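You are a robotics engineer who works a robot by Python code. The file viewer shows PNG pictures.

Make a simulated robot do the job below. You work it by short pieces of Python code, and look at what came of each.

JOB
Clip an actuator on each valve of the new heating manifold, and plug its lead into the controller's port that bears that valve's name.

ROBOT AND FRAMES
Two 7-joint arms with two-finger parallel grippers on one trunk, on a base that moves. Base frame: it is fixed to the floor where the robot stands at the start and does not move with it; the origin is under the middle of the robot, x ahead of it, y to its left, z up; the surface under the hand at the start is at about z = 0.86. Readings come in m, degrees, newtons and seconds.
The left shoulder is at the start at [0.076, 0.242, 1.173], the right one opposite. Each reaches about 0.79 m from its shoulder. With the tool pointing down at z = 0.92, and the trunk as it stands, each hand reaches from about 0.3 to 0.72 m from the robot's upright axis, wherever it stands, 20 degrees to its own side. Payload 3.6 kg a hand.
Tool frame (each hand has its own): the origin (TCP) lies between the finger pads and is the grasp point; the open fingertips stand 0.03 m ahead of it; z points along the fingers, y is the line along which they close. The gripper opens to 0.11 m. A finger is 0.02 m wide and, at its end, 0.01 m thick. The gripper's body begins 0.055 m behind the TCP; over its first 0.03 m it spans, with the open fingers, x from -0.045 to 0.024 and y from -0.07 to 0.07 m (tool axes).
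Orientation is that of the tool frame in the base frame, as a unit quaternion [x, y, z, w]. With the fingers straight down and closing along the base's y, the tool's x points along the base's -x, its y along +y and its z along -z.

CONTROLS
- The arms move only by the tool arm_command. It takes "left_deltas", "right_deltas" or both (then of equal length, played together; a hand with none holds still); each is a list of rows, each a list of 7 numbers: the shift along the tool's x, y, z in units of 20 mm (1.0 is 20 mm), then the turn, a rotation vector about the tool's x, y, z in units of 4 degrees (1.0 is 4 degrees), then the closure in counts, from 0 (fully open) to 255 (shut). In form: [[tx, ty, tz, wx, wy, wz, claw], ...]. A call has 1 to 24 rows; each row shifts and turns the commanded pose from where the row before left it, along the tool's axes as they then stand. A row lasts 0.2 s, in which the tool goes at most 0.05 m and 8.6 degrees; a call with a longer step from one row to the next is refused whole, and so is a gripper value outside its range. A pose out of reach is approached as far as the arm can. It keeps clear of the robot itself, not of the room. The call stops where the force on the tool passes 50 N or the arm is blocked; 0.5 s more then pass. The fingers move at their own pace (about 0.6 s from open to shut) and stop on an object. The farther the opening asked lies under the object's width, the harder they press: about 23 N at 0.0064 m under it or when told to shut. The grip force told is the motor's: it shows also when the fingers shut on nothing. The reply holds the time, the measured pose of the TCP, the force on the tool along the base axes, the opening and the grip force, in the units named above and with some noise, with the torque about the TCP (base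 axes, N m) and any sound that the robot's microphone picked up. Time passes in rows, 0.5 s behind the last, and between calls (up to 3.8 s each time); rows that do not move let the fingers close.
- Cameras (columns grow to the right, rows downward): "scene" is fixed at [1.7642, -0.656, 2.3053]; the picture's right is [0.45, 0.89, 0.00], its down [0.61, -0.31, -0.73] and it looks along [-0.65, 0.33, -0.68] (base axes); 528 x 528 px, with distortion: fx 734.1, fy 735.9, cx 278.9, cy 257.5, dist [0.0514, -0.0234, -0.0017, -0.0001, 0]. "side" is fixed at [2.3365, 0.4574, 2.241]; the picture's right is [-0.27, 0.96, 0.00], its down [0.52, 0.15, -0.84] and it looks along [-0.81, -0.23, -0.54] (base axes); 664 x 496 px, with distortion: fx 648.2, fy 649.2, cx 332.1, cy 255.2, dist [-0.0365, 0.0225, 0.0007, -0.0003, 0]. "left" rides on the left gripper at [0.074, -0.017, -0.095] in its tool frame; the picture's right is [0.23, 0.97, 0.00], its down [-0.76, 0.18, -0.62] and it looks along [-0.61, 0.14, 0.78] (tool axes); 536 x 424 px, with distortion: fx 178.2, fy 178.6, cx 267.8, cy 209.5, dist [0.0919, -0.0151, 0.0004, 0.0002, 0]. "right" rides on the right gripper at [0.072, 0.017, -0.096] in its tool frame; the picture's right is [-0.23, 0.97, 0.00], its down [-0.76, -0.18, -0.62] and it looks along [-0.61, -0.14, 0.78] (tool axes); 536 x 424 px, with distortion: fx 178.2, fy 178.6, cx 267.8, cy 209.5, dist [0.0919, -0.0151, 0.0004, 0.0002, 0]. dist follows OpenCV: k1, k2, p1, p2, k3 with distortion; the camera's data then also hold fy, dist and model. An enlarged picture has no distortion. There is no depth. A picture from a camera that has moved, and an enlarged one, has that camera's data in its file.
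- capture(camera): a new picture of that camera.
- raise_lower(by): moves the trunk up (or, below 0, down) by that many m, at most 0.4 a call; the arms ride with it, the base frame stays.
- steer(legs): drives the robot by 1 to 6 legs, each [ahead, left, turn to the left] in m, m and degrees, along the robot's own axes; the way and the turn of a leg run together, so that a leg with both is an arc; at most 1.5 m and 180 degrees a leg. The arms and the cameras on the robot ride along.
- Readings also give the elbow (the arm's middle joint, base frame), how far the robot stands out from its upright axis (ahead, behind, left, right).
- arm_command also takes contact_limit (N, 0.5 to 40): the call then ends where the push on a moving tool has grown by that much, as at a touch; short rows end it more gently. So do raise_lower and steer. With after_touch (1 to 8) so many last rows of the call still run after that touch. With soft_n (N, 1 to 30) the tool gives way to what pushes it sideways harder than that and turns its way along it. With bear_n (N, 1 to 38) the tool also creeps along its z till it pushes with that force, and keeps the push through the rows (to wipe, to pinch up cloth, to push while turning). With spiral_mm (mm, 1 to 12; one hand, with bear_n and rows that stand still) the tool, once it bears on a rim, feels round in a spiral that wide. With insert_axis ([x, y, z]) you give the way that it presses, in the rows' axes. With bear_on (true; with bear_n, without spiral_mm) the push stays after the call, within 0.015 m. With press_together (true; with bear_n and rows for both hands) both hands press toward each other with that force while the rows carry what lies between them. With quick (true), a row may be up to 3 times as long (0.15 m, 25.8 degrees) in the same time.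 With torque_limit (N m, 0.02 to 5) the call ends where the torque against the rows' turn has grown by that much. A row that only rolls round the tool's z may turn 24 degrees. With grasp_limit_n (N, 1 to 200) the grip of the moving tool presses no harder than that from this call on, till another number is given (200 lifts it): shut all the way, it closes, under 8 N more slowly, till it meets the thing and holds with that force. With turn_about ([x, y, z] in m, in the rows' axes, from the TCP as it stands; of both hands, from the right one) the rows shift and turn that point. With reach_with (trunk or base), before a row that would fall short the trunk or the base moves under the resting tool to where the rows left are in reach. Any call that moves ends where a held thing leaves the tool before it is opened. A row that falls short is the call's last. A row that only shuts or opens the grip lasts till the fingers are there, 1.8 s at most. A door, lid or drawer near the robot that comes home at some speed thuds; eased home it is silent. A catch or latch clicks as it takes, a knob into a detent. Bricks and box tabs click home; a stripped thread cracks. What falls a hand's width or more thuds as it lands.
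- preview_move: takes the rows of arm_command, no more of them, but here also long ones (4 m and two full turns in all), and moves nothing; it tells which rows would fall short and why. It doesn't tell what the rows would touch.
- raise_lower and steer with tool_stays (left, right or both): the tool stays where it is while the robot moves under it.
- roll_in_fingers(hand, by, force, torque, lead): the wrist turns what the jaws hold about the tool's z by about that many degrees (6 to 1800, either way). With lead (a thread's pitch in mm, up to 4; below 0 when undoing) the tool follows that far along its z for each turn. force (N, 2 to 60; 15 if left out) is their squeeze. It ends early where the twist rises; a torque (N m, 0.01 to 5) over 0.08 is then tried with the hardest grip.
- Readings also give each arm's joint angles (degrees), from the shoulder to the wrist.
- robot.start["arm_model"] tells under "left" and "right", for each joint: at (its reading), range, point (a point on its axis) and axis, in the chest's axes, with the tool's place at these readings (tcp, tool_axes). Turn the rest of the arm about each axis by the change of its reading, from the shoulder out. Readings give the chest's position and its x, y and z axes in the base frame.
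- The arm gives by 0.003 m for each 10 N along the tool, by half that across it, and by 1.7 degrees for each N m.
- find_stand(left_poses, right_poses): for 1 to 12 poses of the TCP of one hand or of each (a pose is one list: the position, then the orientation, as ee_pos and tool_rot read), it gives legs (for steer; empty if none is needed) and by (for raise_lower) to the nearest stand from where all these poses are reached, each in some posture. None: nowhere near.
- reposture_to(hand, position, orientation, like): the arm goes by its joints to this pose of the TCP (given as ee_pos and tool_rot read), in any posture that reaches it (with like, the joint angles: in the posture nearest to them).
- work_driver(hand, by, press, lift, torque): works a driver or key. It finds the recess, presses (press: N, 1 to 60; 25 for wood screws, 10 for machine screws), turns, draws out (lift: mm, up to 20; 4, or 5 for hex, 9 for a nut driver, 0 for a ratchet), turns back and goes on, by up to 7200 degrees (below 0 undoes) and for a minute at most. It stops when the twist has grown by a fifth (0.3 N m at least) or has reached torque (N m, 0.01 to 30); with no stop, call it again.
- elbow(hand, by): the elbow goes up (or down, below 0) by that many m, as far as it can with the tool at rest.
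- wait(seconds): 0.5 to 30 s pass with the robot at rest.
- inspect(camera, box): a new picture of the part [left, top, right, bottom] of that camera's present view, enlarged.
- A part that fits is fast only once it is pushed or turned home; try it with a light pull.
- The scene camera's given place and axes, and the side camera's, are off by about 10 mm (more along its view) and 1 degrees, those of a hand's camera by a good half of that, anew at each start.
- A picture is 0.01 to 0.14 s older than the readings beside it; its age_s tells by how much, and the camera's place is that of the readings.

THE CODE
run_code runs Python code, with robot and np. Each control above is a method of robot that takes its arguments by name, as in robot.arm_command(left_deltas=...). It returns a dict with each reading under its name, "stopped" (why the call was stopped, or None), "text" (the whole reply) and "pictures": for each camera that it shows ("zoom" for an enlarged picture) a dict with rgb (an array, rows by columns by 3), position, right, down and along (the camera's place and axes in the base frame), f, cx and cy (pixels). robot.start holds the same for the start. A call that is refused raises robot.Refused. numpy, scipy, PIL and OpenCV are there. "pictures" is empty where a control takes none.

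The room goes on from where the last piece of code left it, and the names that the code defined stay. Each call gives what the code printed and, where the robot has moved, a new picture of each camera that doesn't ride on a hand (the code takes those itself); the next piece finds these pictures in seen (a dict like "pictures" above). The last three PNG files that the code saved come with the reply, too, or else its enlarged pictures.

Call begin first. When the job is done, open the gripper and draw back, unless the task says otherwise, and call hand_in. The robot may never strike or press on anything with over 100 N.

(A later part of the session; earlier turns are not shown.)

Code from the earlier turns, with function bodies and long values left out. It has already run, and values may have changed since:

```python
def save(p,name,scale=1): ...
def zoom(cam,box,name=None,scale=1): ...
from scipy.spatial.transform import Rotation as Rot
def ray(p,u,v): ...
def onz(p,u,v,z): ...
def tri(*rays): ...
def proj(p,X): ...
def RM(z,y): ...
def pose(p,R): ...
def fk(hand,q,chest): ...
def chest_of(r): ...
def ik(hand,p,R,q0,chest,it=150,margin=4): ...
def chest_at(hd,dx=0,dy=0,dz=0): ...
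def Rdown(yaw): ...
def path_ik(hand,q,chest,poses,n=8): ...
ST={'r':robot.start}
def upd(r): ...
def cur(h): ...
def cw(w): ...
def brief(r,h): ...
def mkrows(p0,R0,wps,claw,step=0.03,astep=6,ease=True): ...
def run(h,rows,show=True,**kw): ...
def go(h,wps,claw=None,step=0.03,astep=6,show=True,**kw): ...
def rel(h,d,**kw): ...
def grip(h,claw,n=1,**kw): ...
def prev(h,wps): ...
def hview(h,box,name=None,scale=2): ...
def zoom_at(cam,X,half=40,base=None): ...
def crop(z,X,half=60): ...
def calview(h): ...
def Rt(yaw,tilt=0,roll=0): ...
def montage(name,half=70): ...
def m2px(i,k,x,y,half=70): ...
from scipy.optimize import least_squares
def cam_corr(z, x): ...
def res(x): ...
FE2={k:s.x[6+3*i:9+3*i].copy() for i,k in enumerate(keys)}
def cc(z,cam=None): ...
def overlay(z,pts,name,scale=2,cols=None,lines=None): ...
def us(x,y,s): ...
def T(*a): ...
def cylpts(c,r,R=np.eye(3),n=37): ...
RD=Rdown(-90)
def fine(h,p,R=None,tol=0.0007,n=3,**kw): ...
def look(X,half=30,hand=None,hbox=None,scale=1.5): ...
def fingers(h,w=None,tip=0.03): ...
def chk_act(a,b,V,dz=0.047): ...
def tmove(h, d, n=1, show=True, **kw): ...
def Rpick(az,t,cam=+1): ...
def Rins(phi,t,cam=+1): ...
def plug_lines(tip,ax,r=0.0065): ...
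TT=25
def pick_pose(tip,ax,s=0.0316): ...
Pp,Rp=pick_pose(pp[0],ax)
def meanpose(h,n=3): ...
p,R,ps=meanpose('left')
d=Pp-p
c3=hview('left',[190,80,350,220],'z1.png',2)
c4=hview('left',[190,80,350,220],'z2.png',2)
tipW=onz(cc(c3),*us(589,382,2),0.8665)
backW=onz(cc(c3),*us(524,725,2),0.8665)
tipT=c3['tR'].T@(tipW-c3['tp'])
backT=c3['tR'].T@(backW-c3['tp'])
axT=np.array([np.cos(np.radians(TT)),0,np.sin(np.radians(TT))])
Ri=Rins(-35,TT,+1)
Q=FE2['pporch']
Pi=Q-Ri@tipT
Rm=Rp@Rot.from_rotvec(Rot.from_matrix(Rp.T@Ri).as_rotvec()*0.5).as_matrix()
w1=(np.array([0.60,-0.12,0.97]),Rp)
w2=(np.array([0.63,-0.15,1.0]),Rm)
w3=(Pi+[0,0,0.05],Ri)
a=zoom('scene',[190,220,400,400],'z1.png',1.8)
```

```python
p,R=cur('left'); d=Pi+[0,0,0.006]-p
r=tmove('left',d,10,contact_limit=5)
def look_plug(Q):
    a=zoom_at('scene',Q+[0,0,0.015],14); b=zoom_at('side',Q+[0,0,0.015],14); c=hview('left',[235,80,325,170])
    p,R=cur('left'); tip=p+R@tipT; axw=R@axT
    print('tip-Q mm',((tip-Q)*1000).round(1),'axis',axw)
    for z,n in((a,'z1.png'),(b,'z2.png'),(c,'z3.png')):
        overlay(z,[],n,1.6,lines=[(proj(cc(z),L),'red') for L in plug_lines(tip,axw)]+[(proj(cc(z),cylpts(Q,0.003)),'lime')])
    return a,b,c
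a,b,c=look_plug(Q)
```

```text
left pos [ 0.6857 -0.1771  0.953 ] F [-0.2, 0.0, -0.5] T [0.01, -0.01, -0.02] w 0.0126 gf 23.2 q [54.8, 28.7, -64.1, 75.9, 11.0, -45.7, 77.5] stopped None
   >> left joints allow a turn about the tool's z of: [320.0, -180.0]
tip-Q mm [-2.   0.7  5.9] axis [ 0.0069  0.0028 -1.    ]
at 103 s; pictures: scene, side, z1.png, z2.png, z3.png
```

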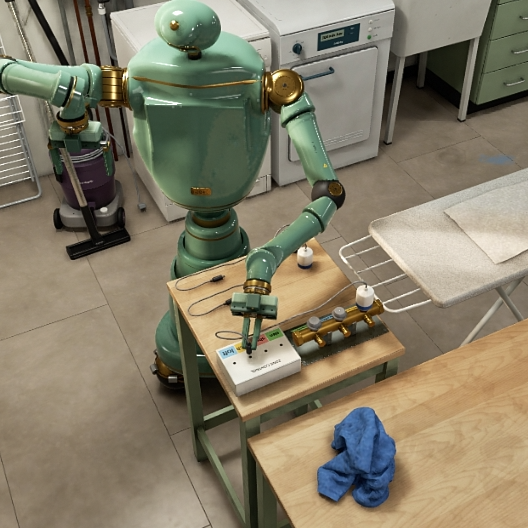

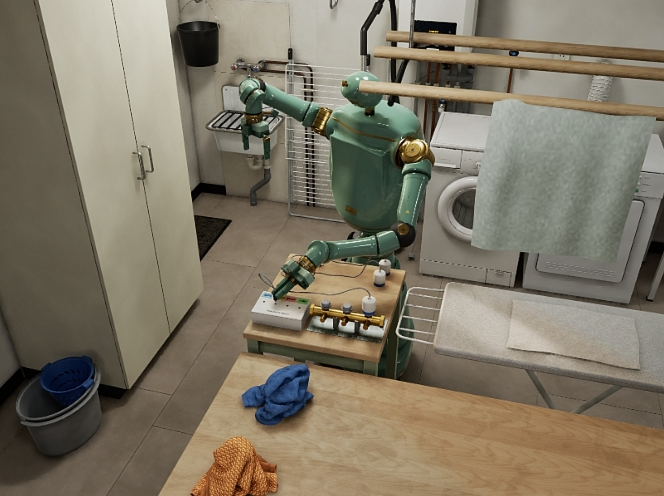

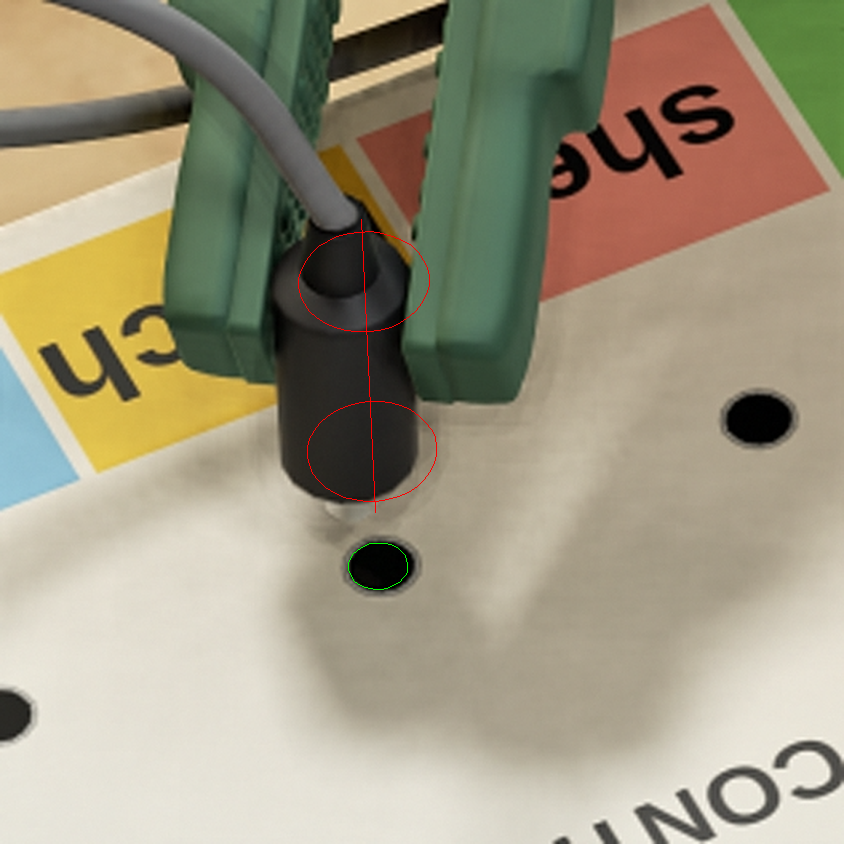

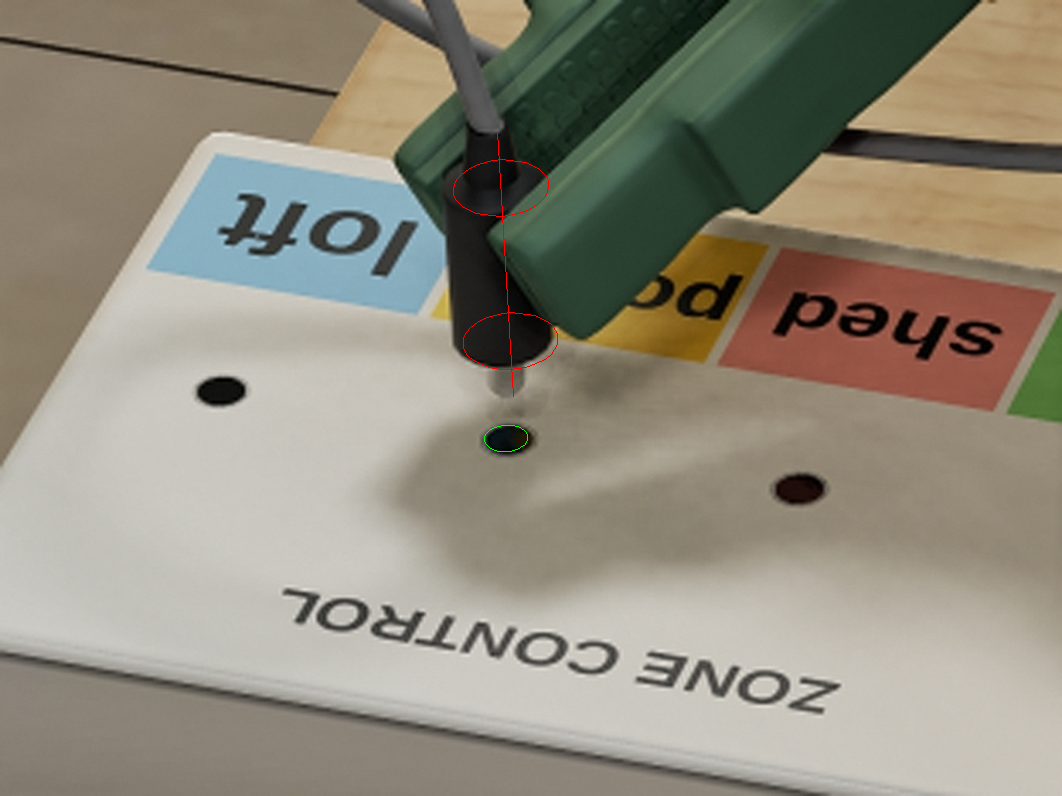

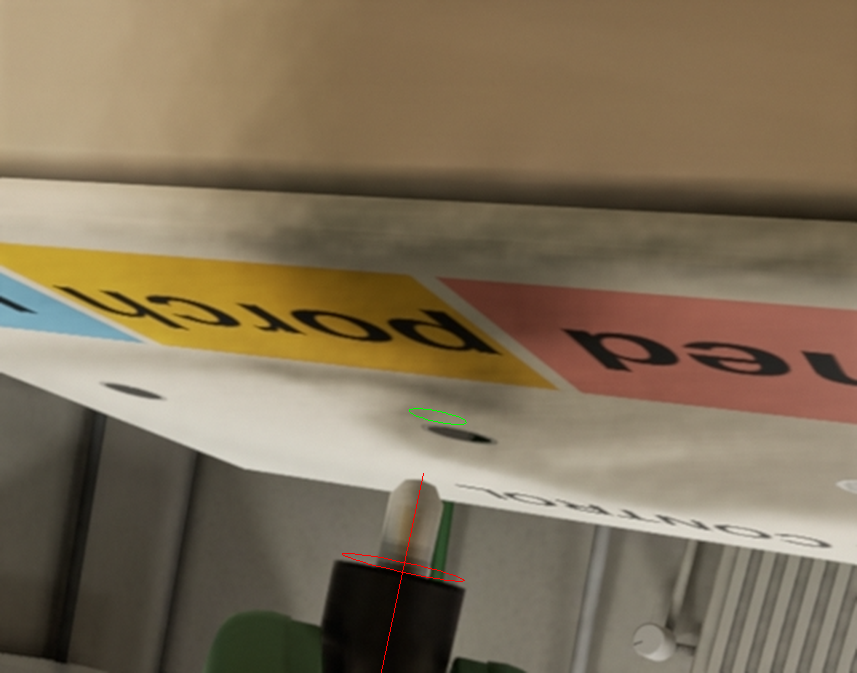

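```python
def offset(Q,obs,s=1.6):
    def f(d):
        o=[]
        for z,tp,hp in obs:
            zc=cc(z); dep=(Q-zc['position'])@zc['along']
            o+=list((proj(zc,Q+d)[0]-proj(zc,Q)[0]-(np.array(tp)-np.array(hp))/s)/z['f']*dep*1000)
        return o
    r=least_squares(f,np.zeros(3),x_scale=1e-3); print('offset mm',(r.x*1000).round(2),'res',r.fun.round(2)); return r.x
d=offset(Q,[(a,(351,513),(381,566)),(b,(505,396),(508,439)),(c,(416,479),(459,434))])
tmove('left',(-d[0],-d[1],-0.002),2)
a,b,c=look_plug(Q)
```

```text
offset mm [-3.46 -1.59  5.2 ] res [-0.03  0.17 -0.17 -0.5   0.4  -0.21]
left pos [ 0.6904 -0.1749  0.9521] F [-0.4, 0.2, 0.1] T [0.0, 0.03, 0.01] w 0.0126 gf 23.1 q [55.0, 28.8, -64.1, 75.1, 10.9, -44.7, 77.1] stopped None
   >> left joints allow a turn about the tool's z of: [320.0, -180.0]
tip-Q mm [2.7 2.9 5. ] axis [ 0.0069  0.0028 -1.    ]
at 104 s; pictures: scene, side, z1.png, z2.png, z3.png
```

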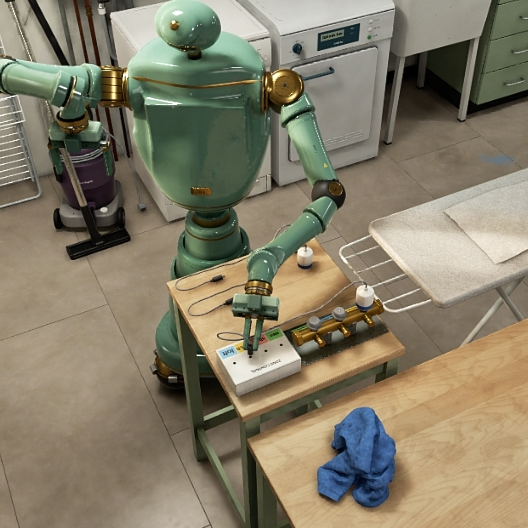

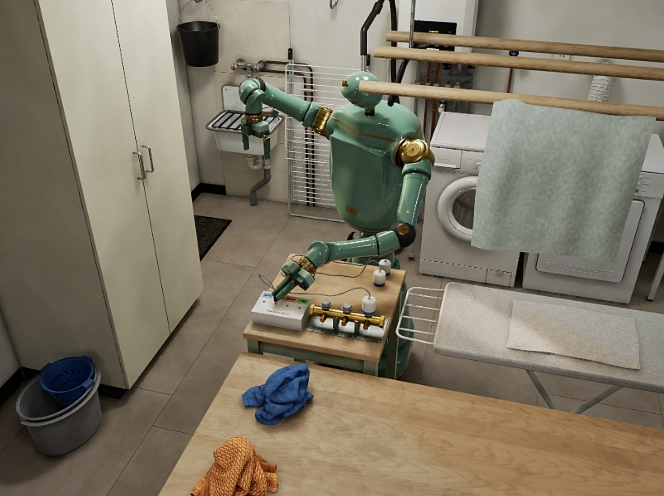

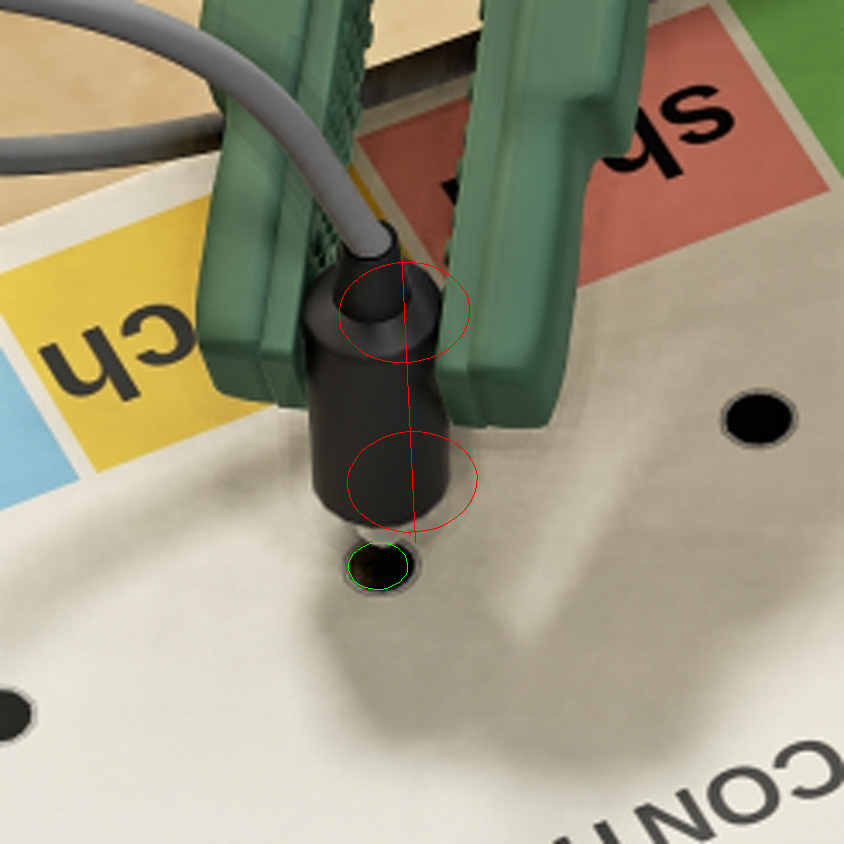

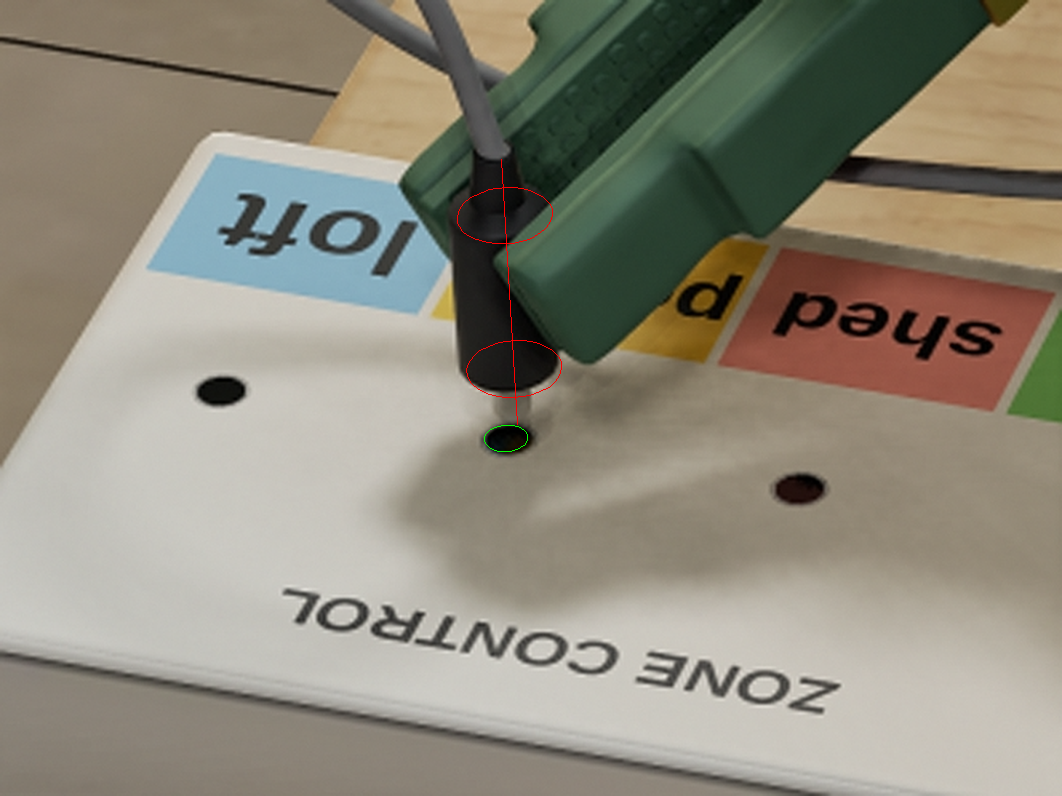

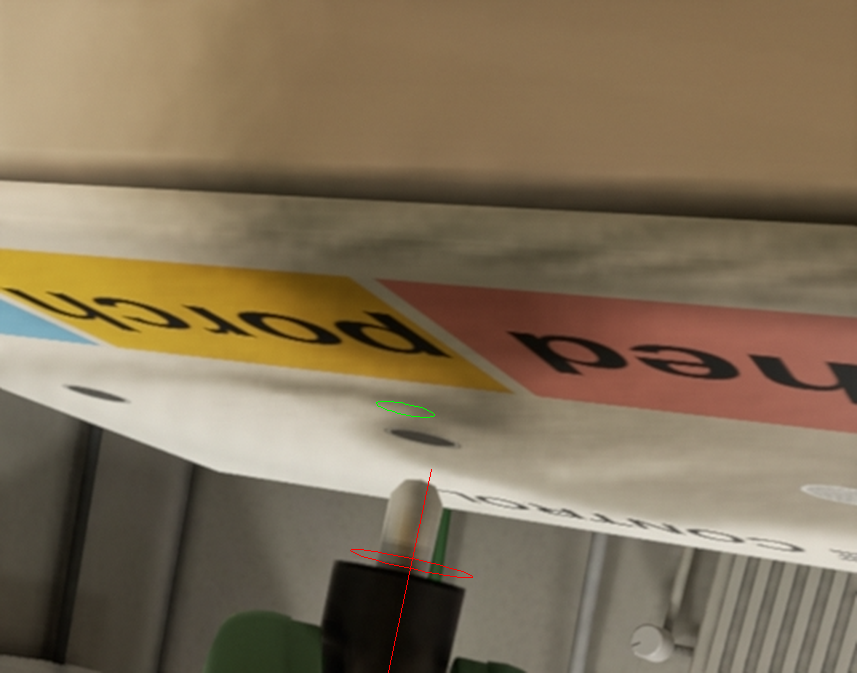

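```python
d=offset(Q,[(a,(383,539),(381,566)),(b,(512,420),(508,439)),(c,(416,479),(423,438))])
tmove('left',(-d[0],-d[1],0),1)
r=tmove('left',(0,0,-0.018),18,contact_limit=7)
a,b,c=look_plug(Q)
```

```text
offset mm [-0.13  0.48  3.77] res [ 0.09  0.05 -0.24 -0.38  0.28 -0.22]
left pos [ 0.6904 -0.1749  0.9522] F [-1.1, 0.6, 0.1] T [0.01, 0.01, 0.02] w 0.0126 gf 23.2 q [55.0, 28.9, -64.1, 75.1, 10.9, -44.8, 77.1] stopped None
   >> left joints allow a turn about the tool's z of: [320.0, -180.0]
left pos [ 0.689  -0.1765  0.9437] F [0.2, 1.7, 2.4] T [0.0, -0.03, -0.01] w 0.0126 gf 23.2 q [54.2, 28.1, -63.8, 73.6, 9.2, -43.6, 77.4] stopped stopped in row 12 (left hand): the force on the tool changed by as much as was asked; the commanded pose now lies on the row's line, as far along as the tool got
   >> left joints allow a turn about the tool's z of: [320.0, -180.0] | stopped in row 12 (left hand): the force on the tool changed by as much as was asked; the commanded pose now lies on the row's line, as far along as the tool got
tip-Q mm [ 1.3  1.3 -3.4] axis [ 0.0069  0.0028 -1.    ]
at 107 s; pictures: scene, side, z1.png, z2.png, z3.png
```

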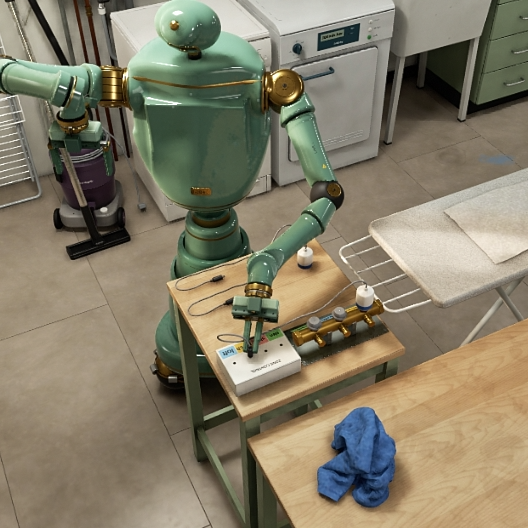

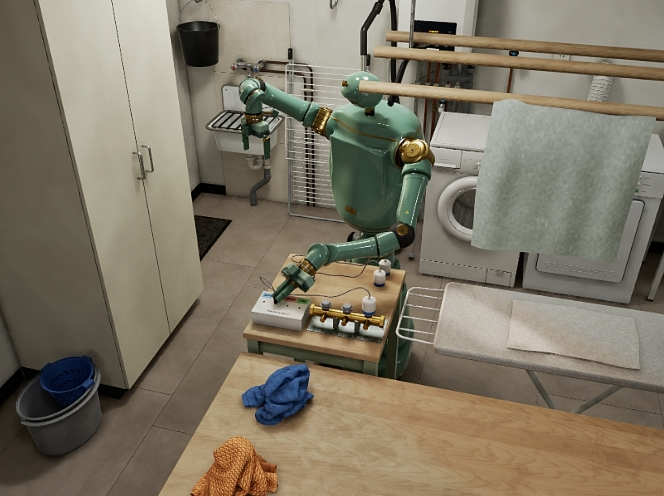

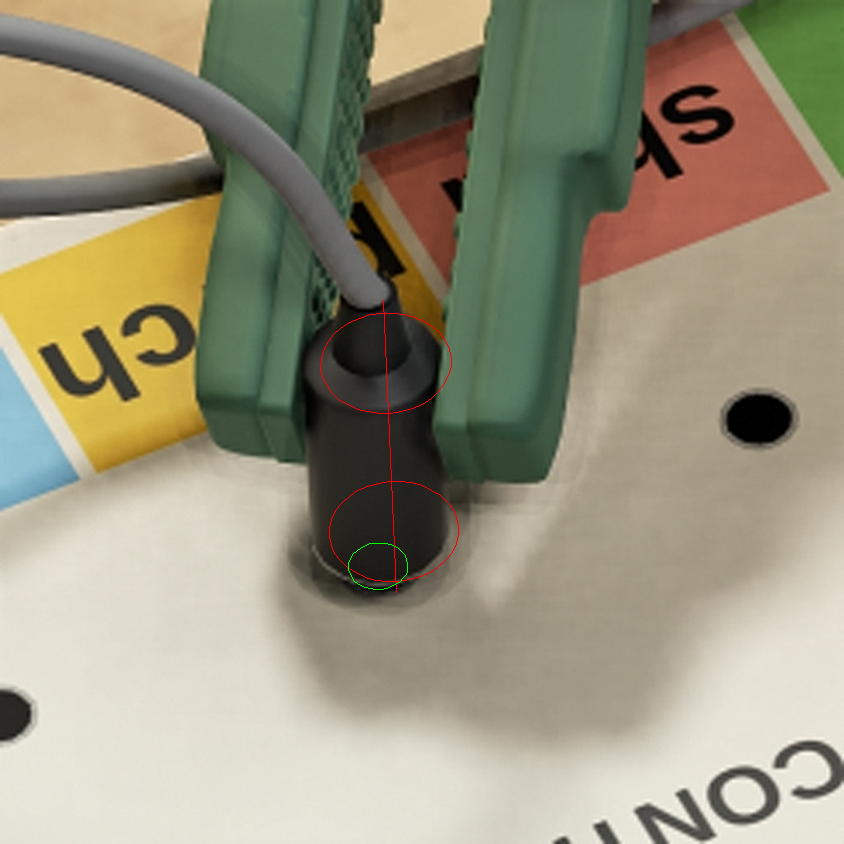

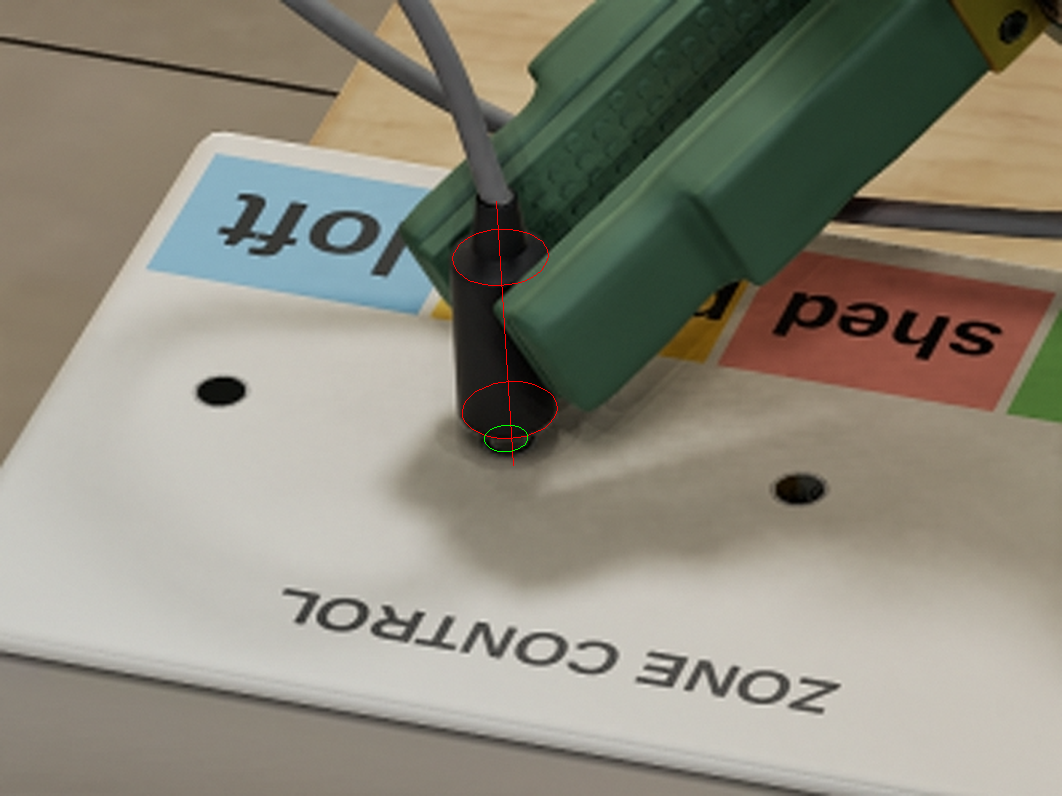

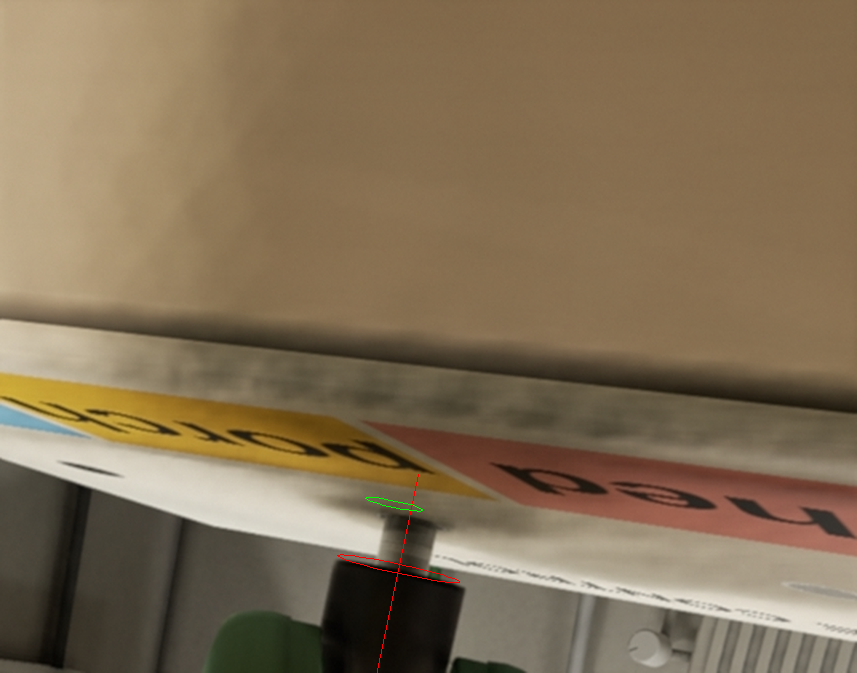

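```python
r=tmove('left',(0,0,-0.010),12,contact_limit=16)
a,b,c=look_plug(Q)
```

```text
left pos [ 0.6899 -0.1763  0.9373] F [-1.3, -0.1, 9.4] T [-0.15, -0.17, -0.04] w 0.0126 gf 23.3 q [53.3, 27.6, -63.2, 72.5, 6.9, -41.9, 78.0] stopped None
   >> left joints allow a turn about the tool's z of: [320.0, -180.0] | heard: snap
tip-Q mm [ 2.4  1.1 -9.5] axis [ 0.0115 -0.0068 -0.9999]
at 110 s; pictures: scene, side, z1.png, z2.png, z3.png
```

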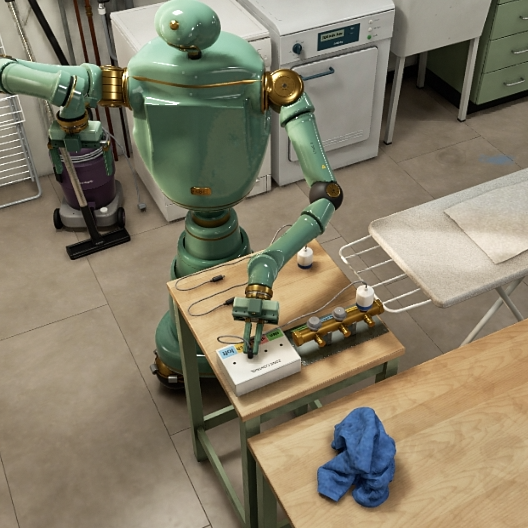

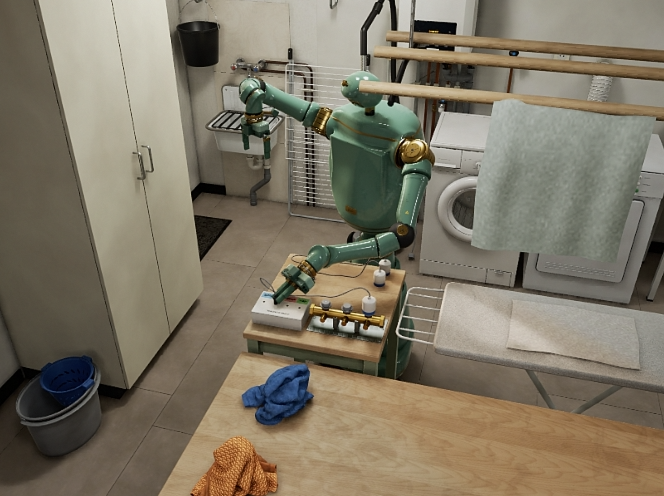

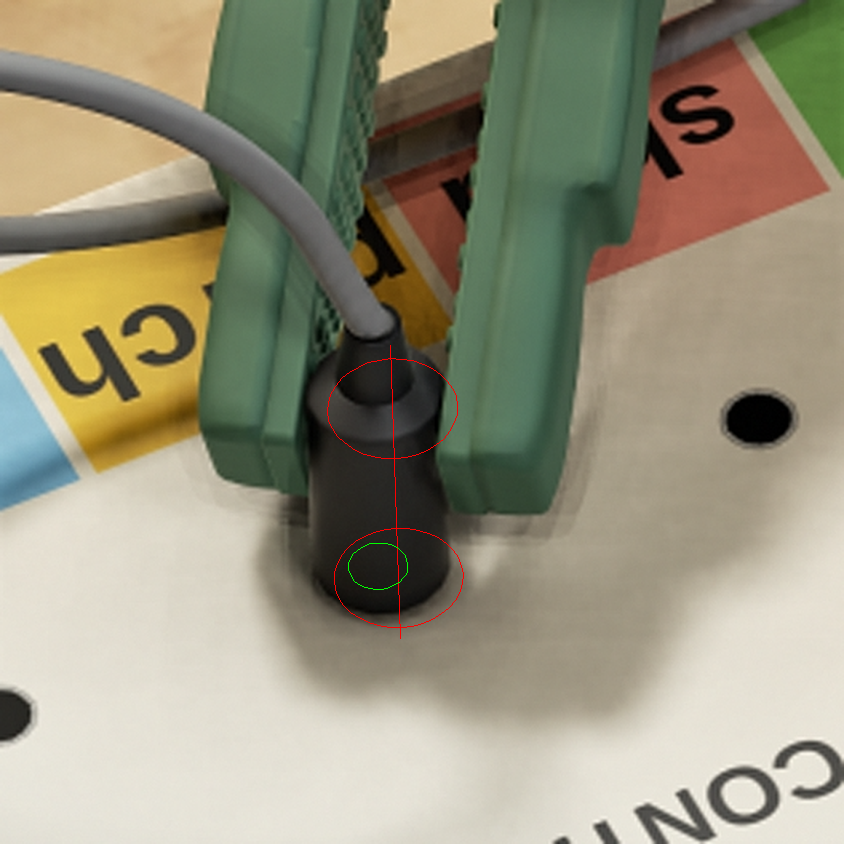

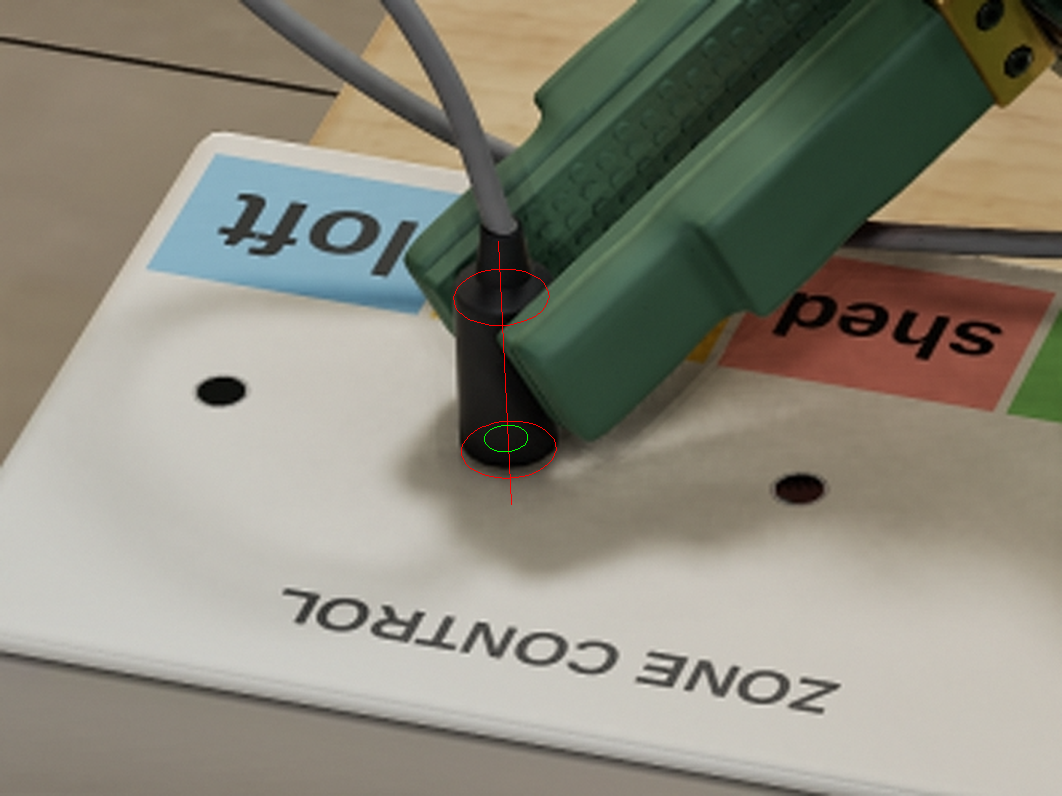

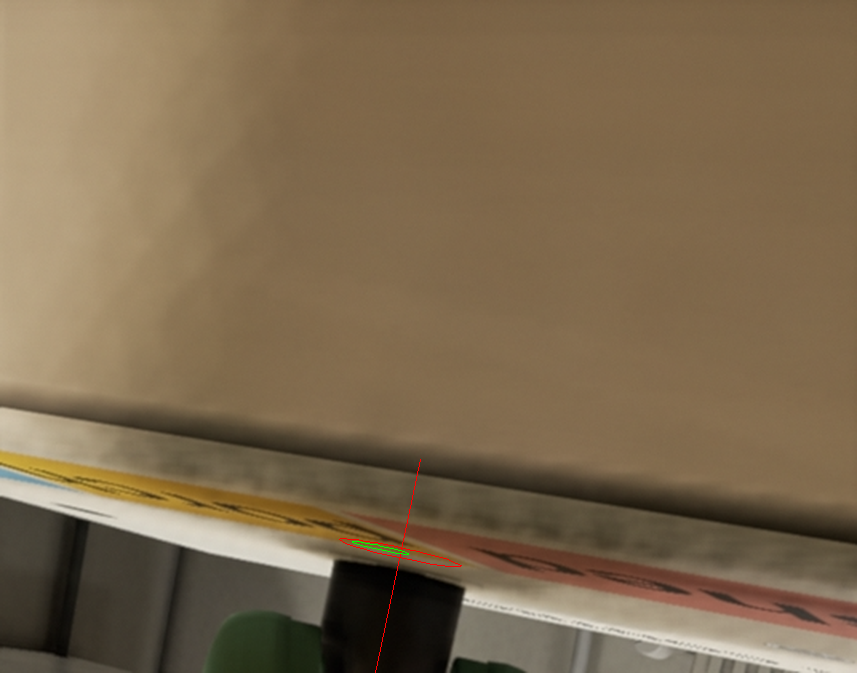

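```python
for i in range(6):
    tmove('left',(0,0,0.0012),2,show=False)
    r=upd(robot.wait(seconds=0.5)); print(r['left_wrist_force'],r['left_ee_pos'],[l for l in r['text'].split('\n') if 'heard' in l])
    if r['left_wrist_force'][2]<-2.5: break
c=hview('left',[235,80,325,170],'z1.png',1.4)
```

```text
[-1.4, -0.9, 6.9] [0.6899, -0.1764, 0.9371] []
[-0.5, 1.5, 6.7] [0.69, -0.1765, 0.9371] []
[2.7, -1.3, 3.3] [0.6899, -0.1766, 0.9371] []
[-0.4, 0.6, 2.0] [0.69, -0.1766, 0.9372] []
[2.0, 0.1, 2.1] [0.69, -0.1766, 0.9372] []
[1.8, -0.5, -3.0] [0.6901, -0.1767, 0.9373] []
at 116 s; pictures: scene, side, z1.png
```

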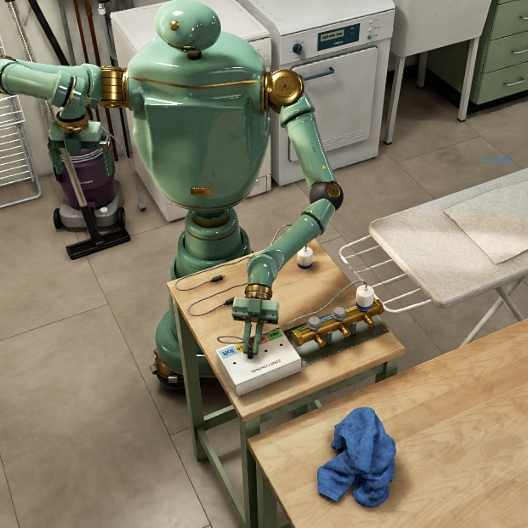

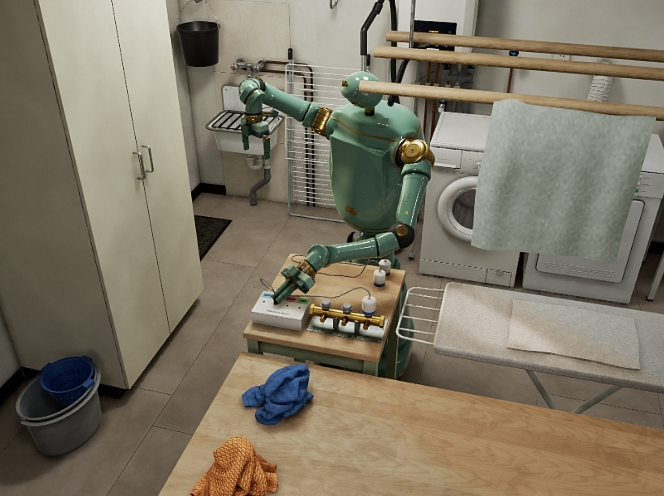

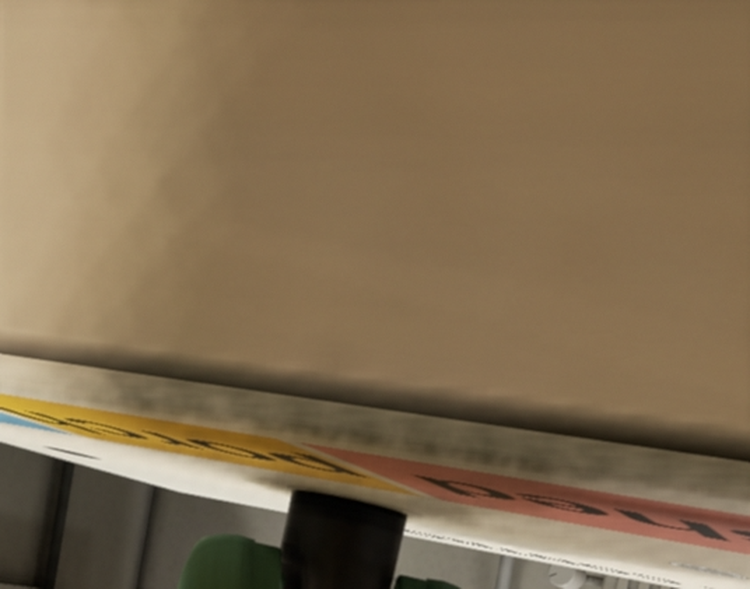

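```python
tmove('left',(0,0,-0.002),2,show=False)
grip('left',cw(0.023),3)
R=cur('left')[1]
r=tmove('left',-R[:,2]*0.09,12,contact_limit=4)
a=zoom('scene',[190,250,340,400],'z1.png',1.8); b=zoom('side',[240,240,360,335],'z2.png',1.5)
r=robot.capture(camera='left'); save(r['pictures']['left'],'l.png',2)
```

```text
left pos [ 0.6898 -0.1767  0.9376] F [0.8, -0.4, -0.1] T [-0.01, -0.01, 0.01] w 0.0234 gf 0.0 q [53.5, 27.7, -63.3, 72.9, 8.1, -42.8, 77.4] stopped None
   >> left joints allow a turn about the tool's z of: [320.0, -180.0]
left pos [ 0.6224 -0.128   0.9754] F [0.4, -0.2, -0.5] T [-0.01, 0.01, -0.05] w 0.0234 gf 0.0 q [46.1, 39.5, -59.8, 101.0, 13.6, -60.4, 82.4] stopped None
   >> left joints allow a turn about the tool's z of: [320.0, -160.0]
at 122 s; pictures: scene, side, z1.png, z2.png, l.png
```

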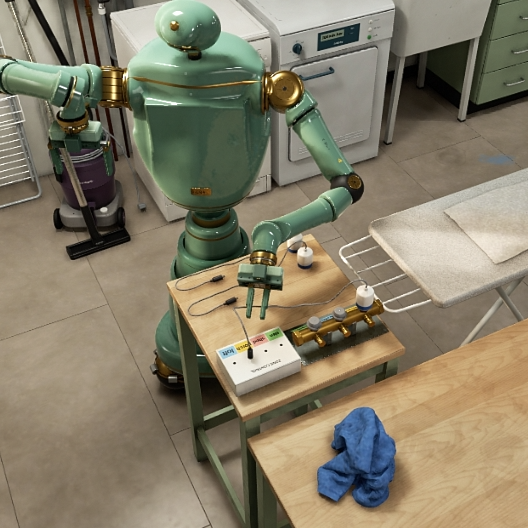

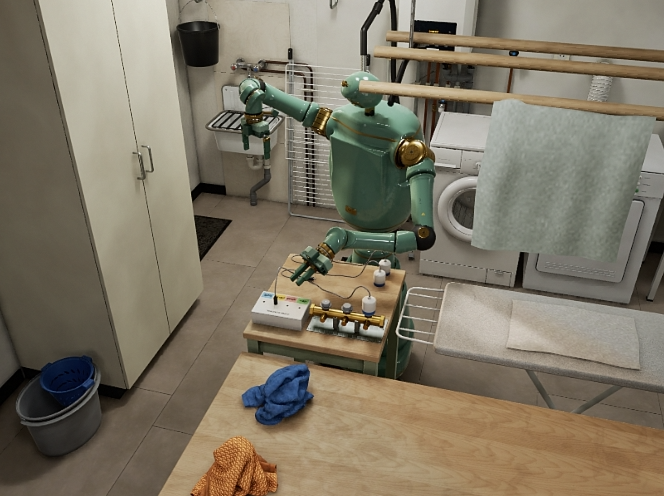

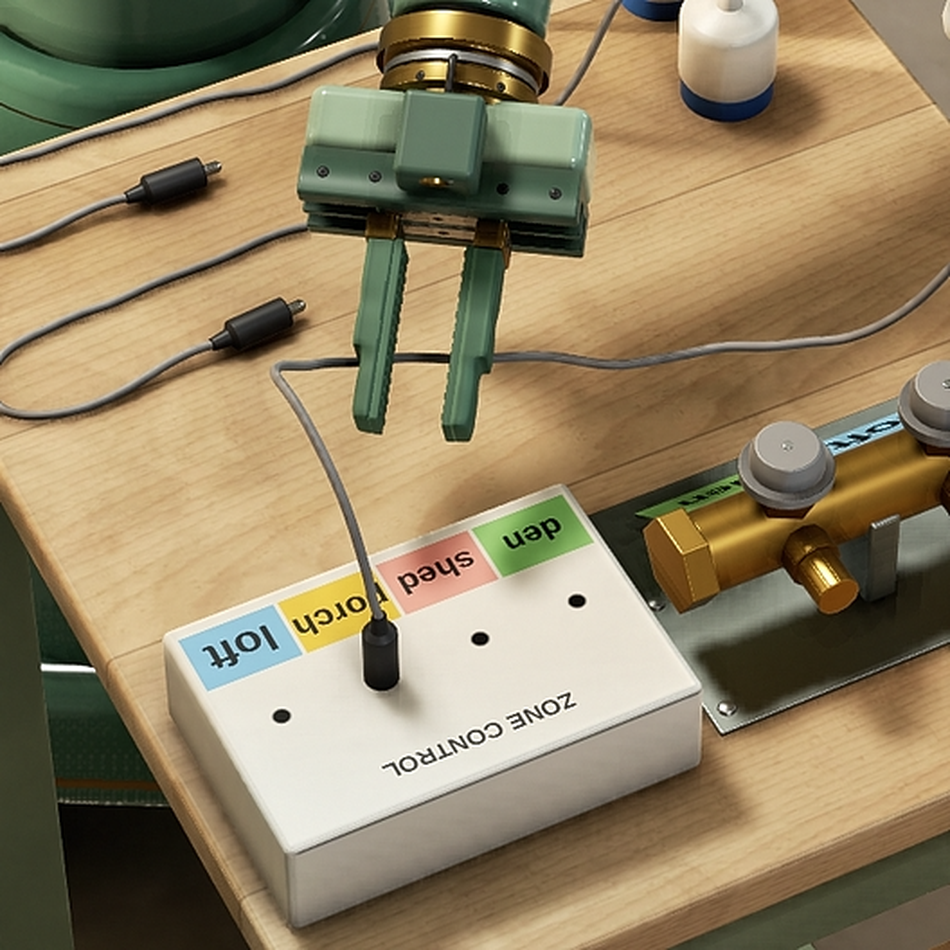

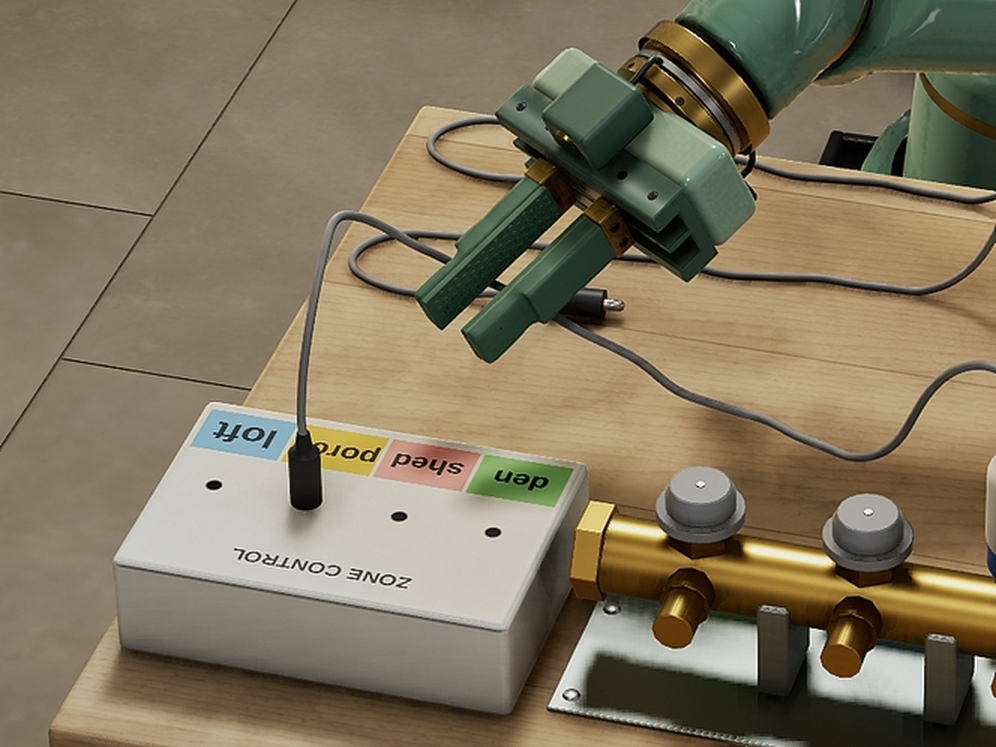

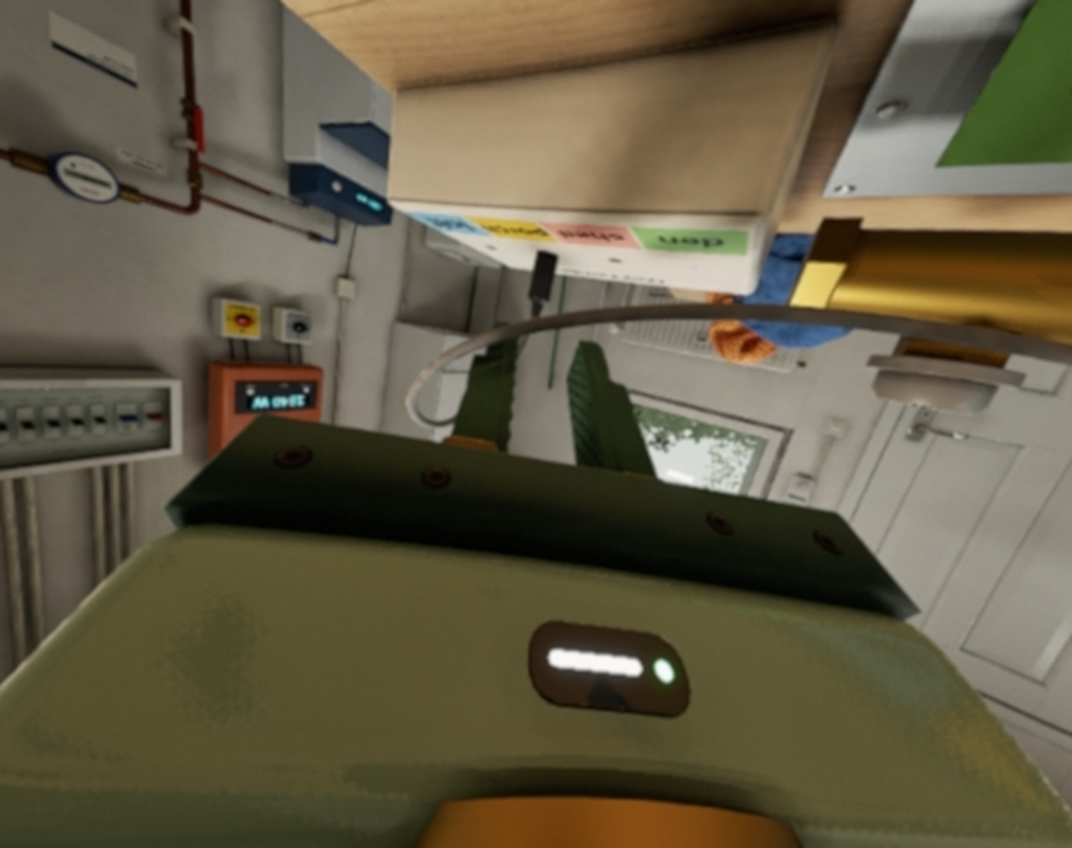

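```python
r=tmove('left',(-0.015,0.005,0.11),10,contact_limit=4)
prev('left',[((0.55,0.0,1.10),RD),((0.44,0.11,1.06),RD)])
go('left',[((0.55,0.0,1.10),RD),((0.44,0.11,1.06),RD)],claw=cw(0.064),astep=6)
print(ST['r']['left_elbow'])
upd(robot.wait(seconds=0.5))
a=zoom('scene',[170,220,400,400],'z1.png',2); b=zoom('side',[250,240,410,345],'z2.png',1.6)
a['cam']='scene';b['cam']='side'
c=hview('left',[170,40,370,220],'z3.png',2)
```

```text
left pos [ 0.6082 -0.1239  1.086 ] F [0.3, -0.4, 0.0] T [-0.01, 0.01, 0.0] w 0.0234 gf 0.1 q [53.8, 42.6, -54.5, 114.3, 33.0, -77.9, 80.2] stopped None
   >> left joints allow a turn about the tool's z of: [310.0, -150.0]
every row is in reach
left pos [0.4386 0.1084 1.0614] F [0.3, -1.2, 0.2] T [0.0, 0.0, -0.04] w 0.0636 gf 0.0 q [79.1, 77.2, -72.4, 135.4, 126.9, -114.8, 35.5] stopped None
   >> left joints allow a turn about the tool's z of: [240.0, -140.0]
   err mm [-1.4 -1.6  1.4] deg [-0.    0.16  0.16]
[0.3994, 0.3943, 1.2344]
at 132 s; pictures: scene, side, z1.png, z2.png, z3.png
```

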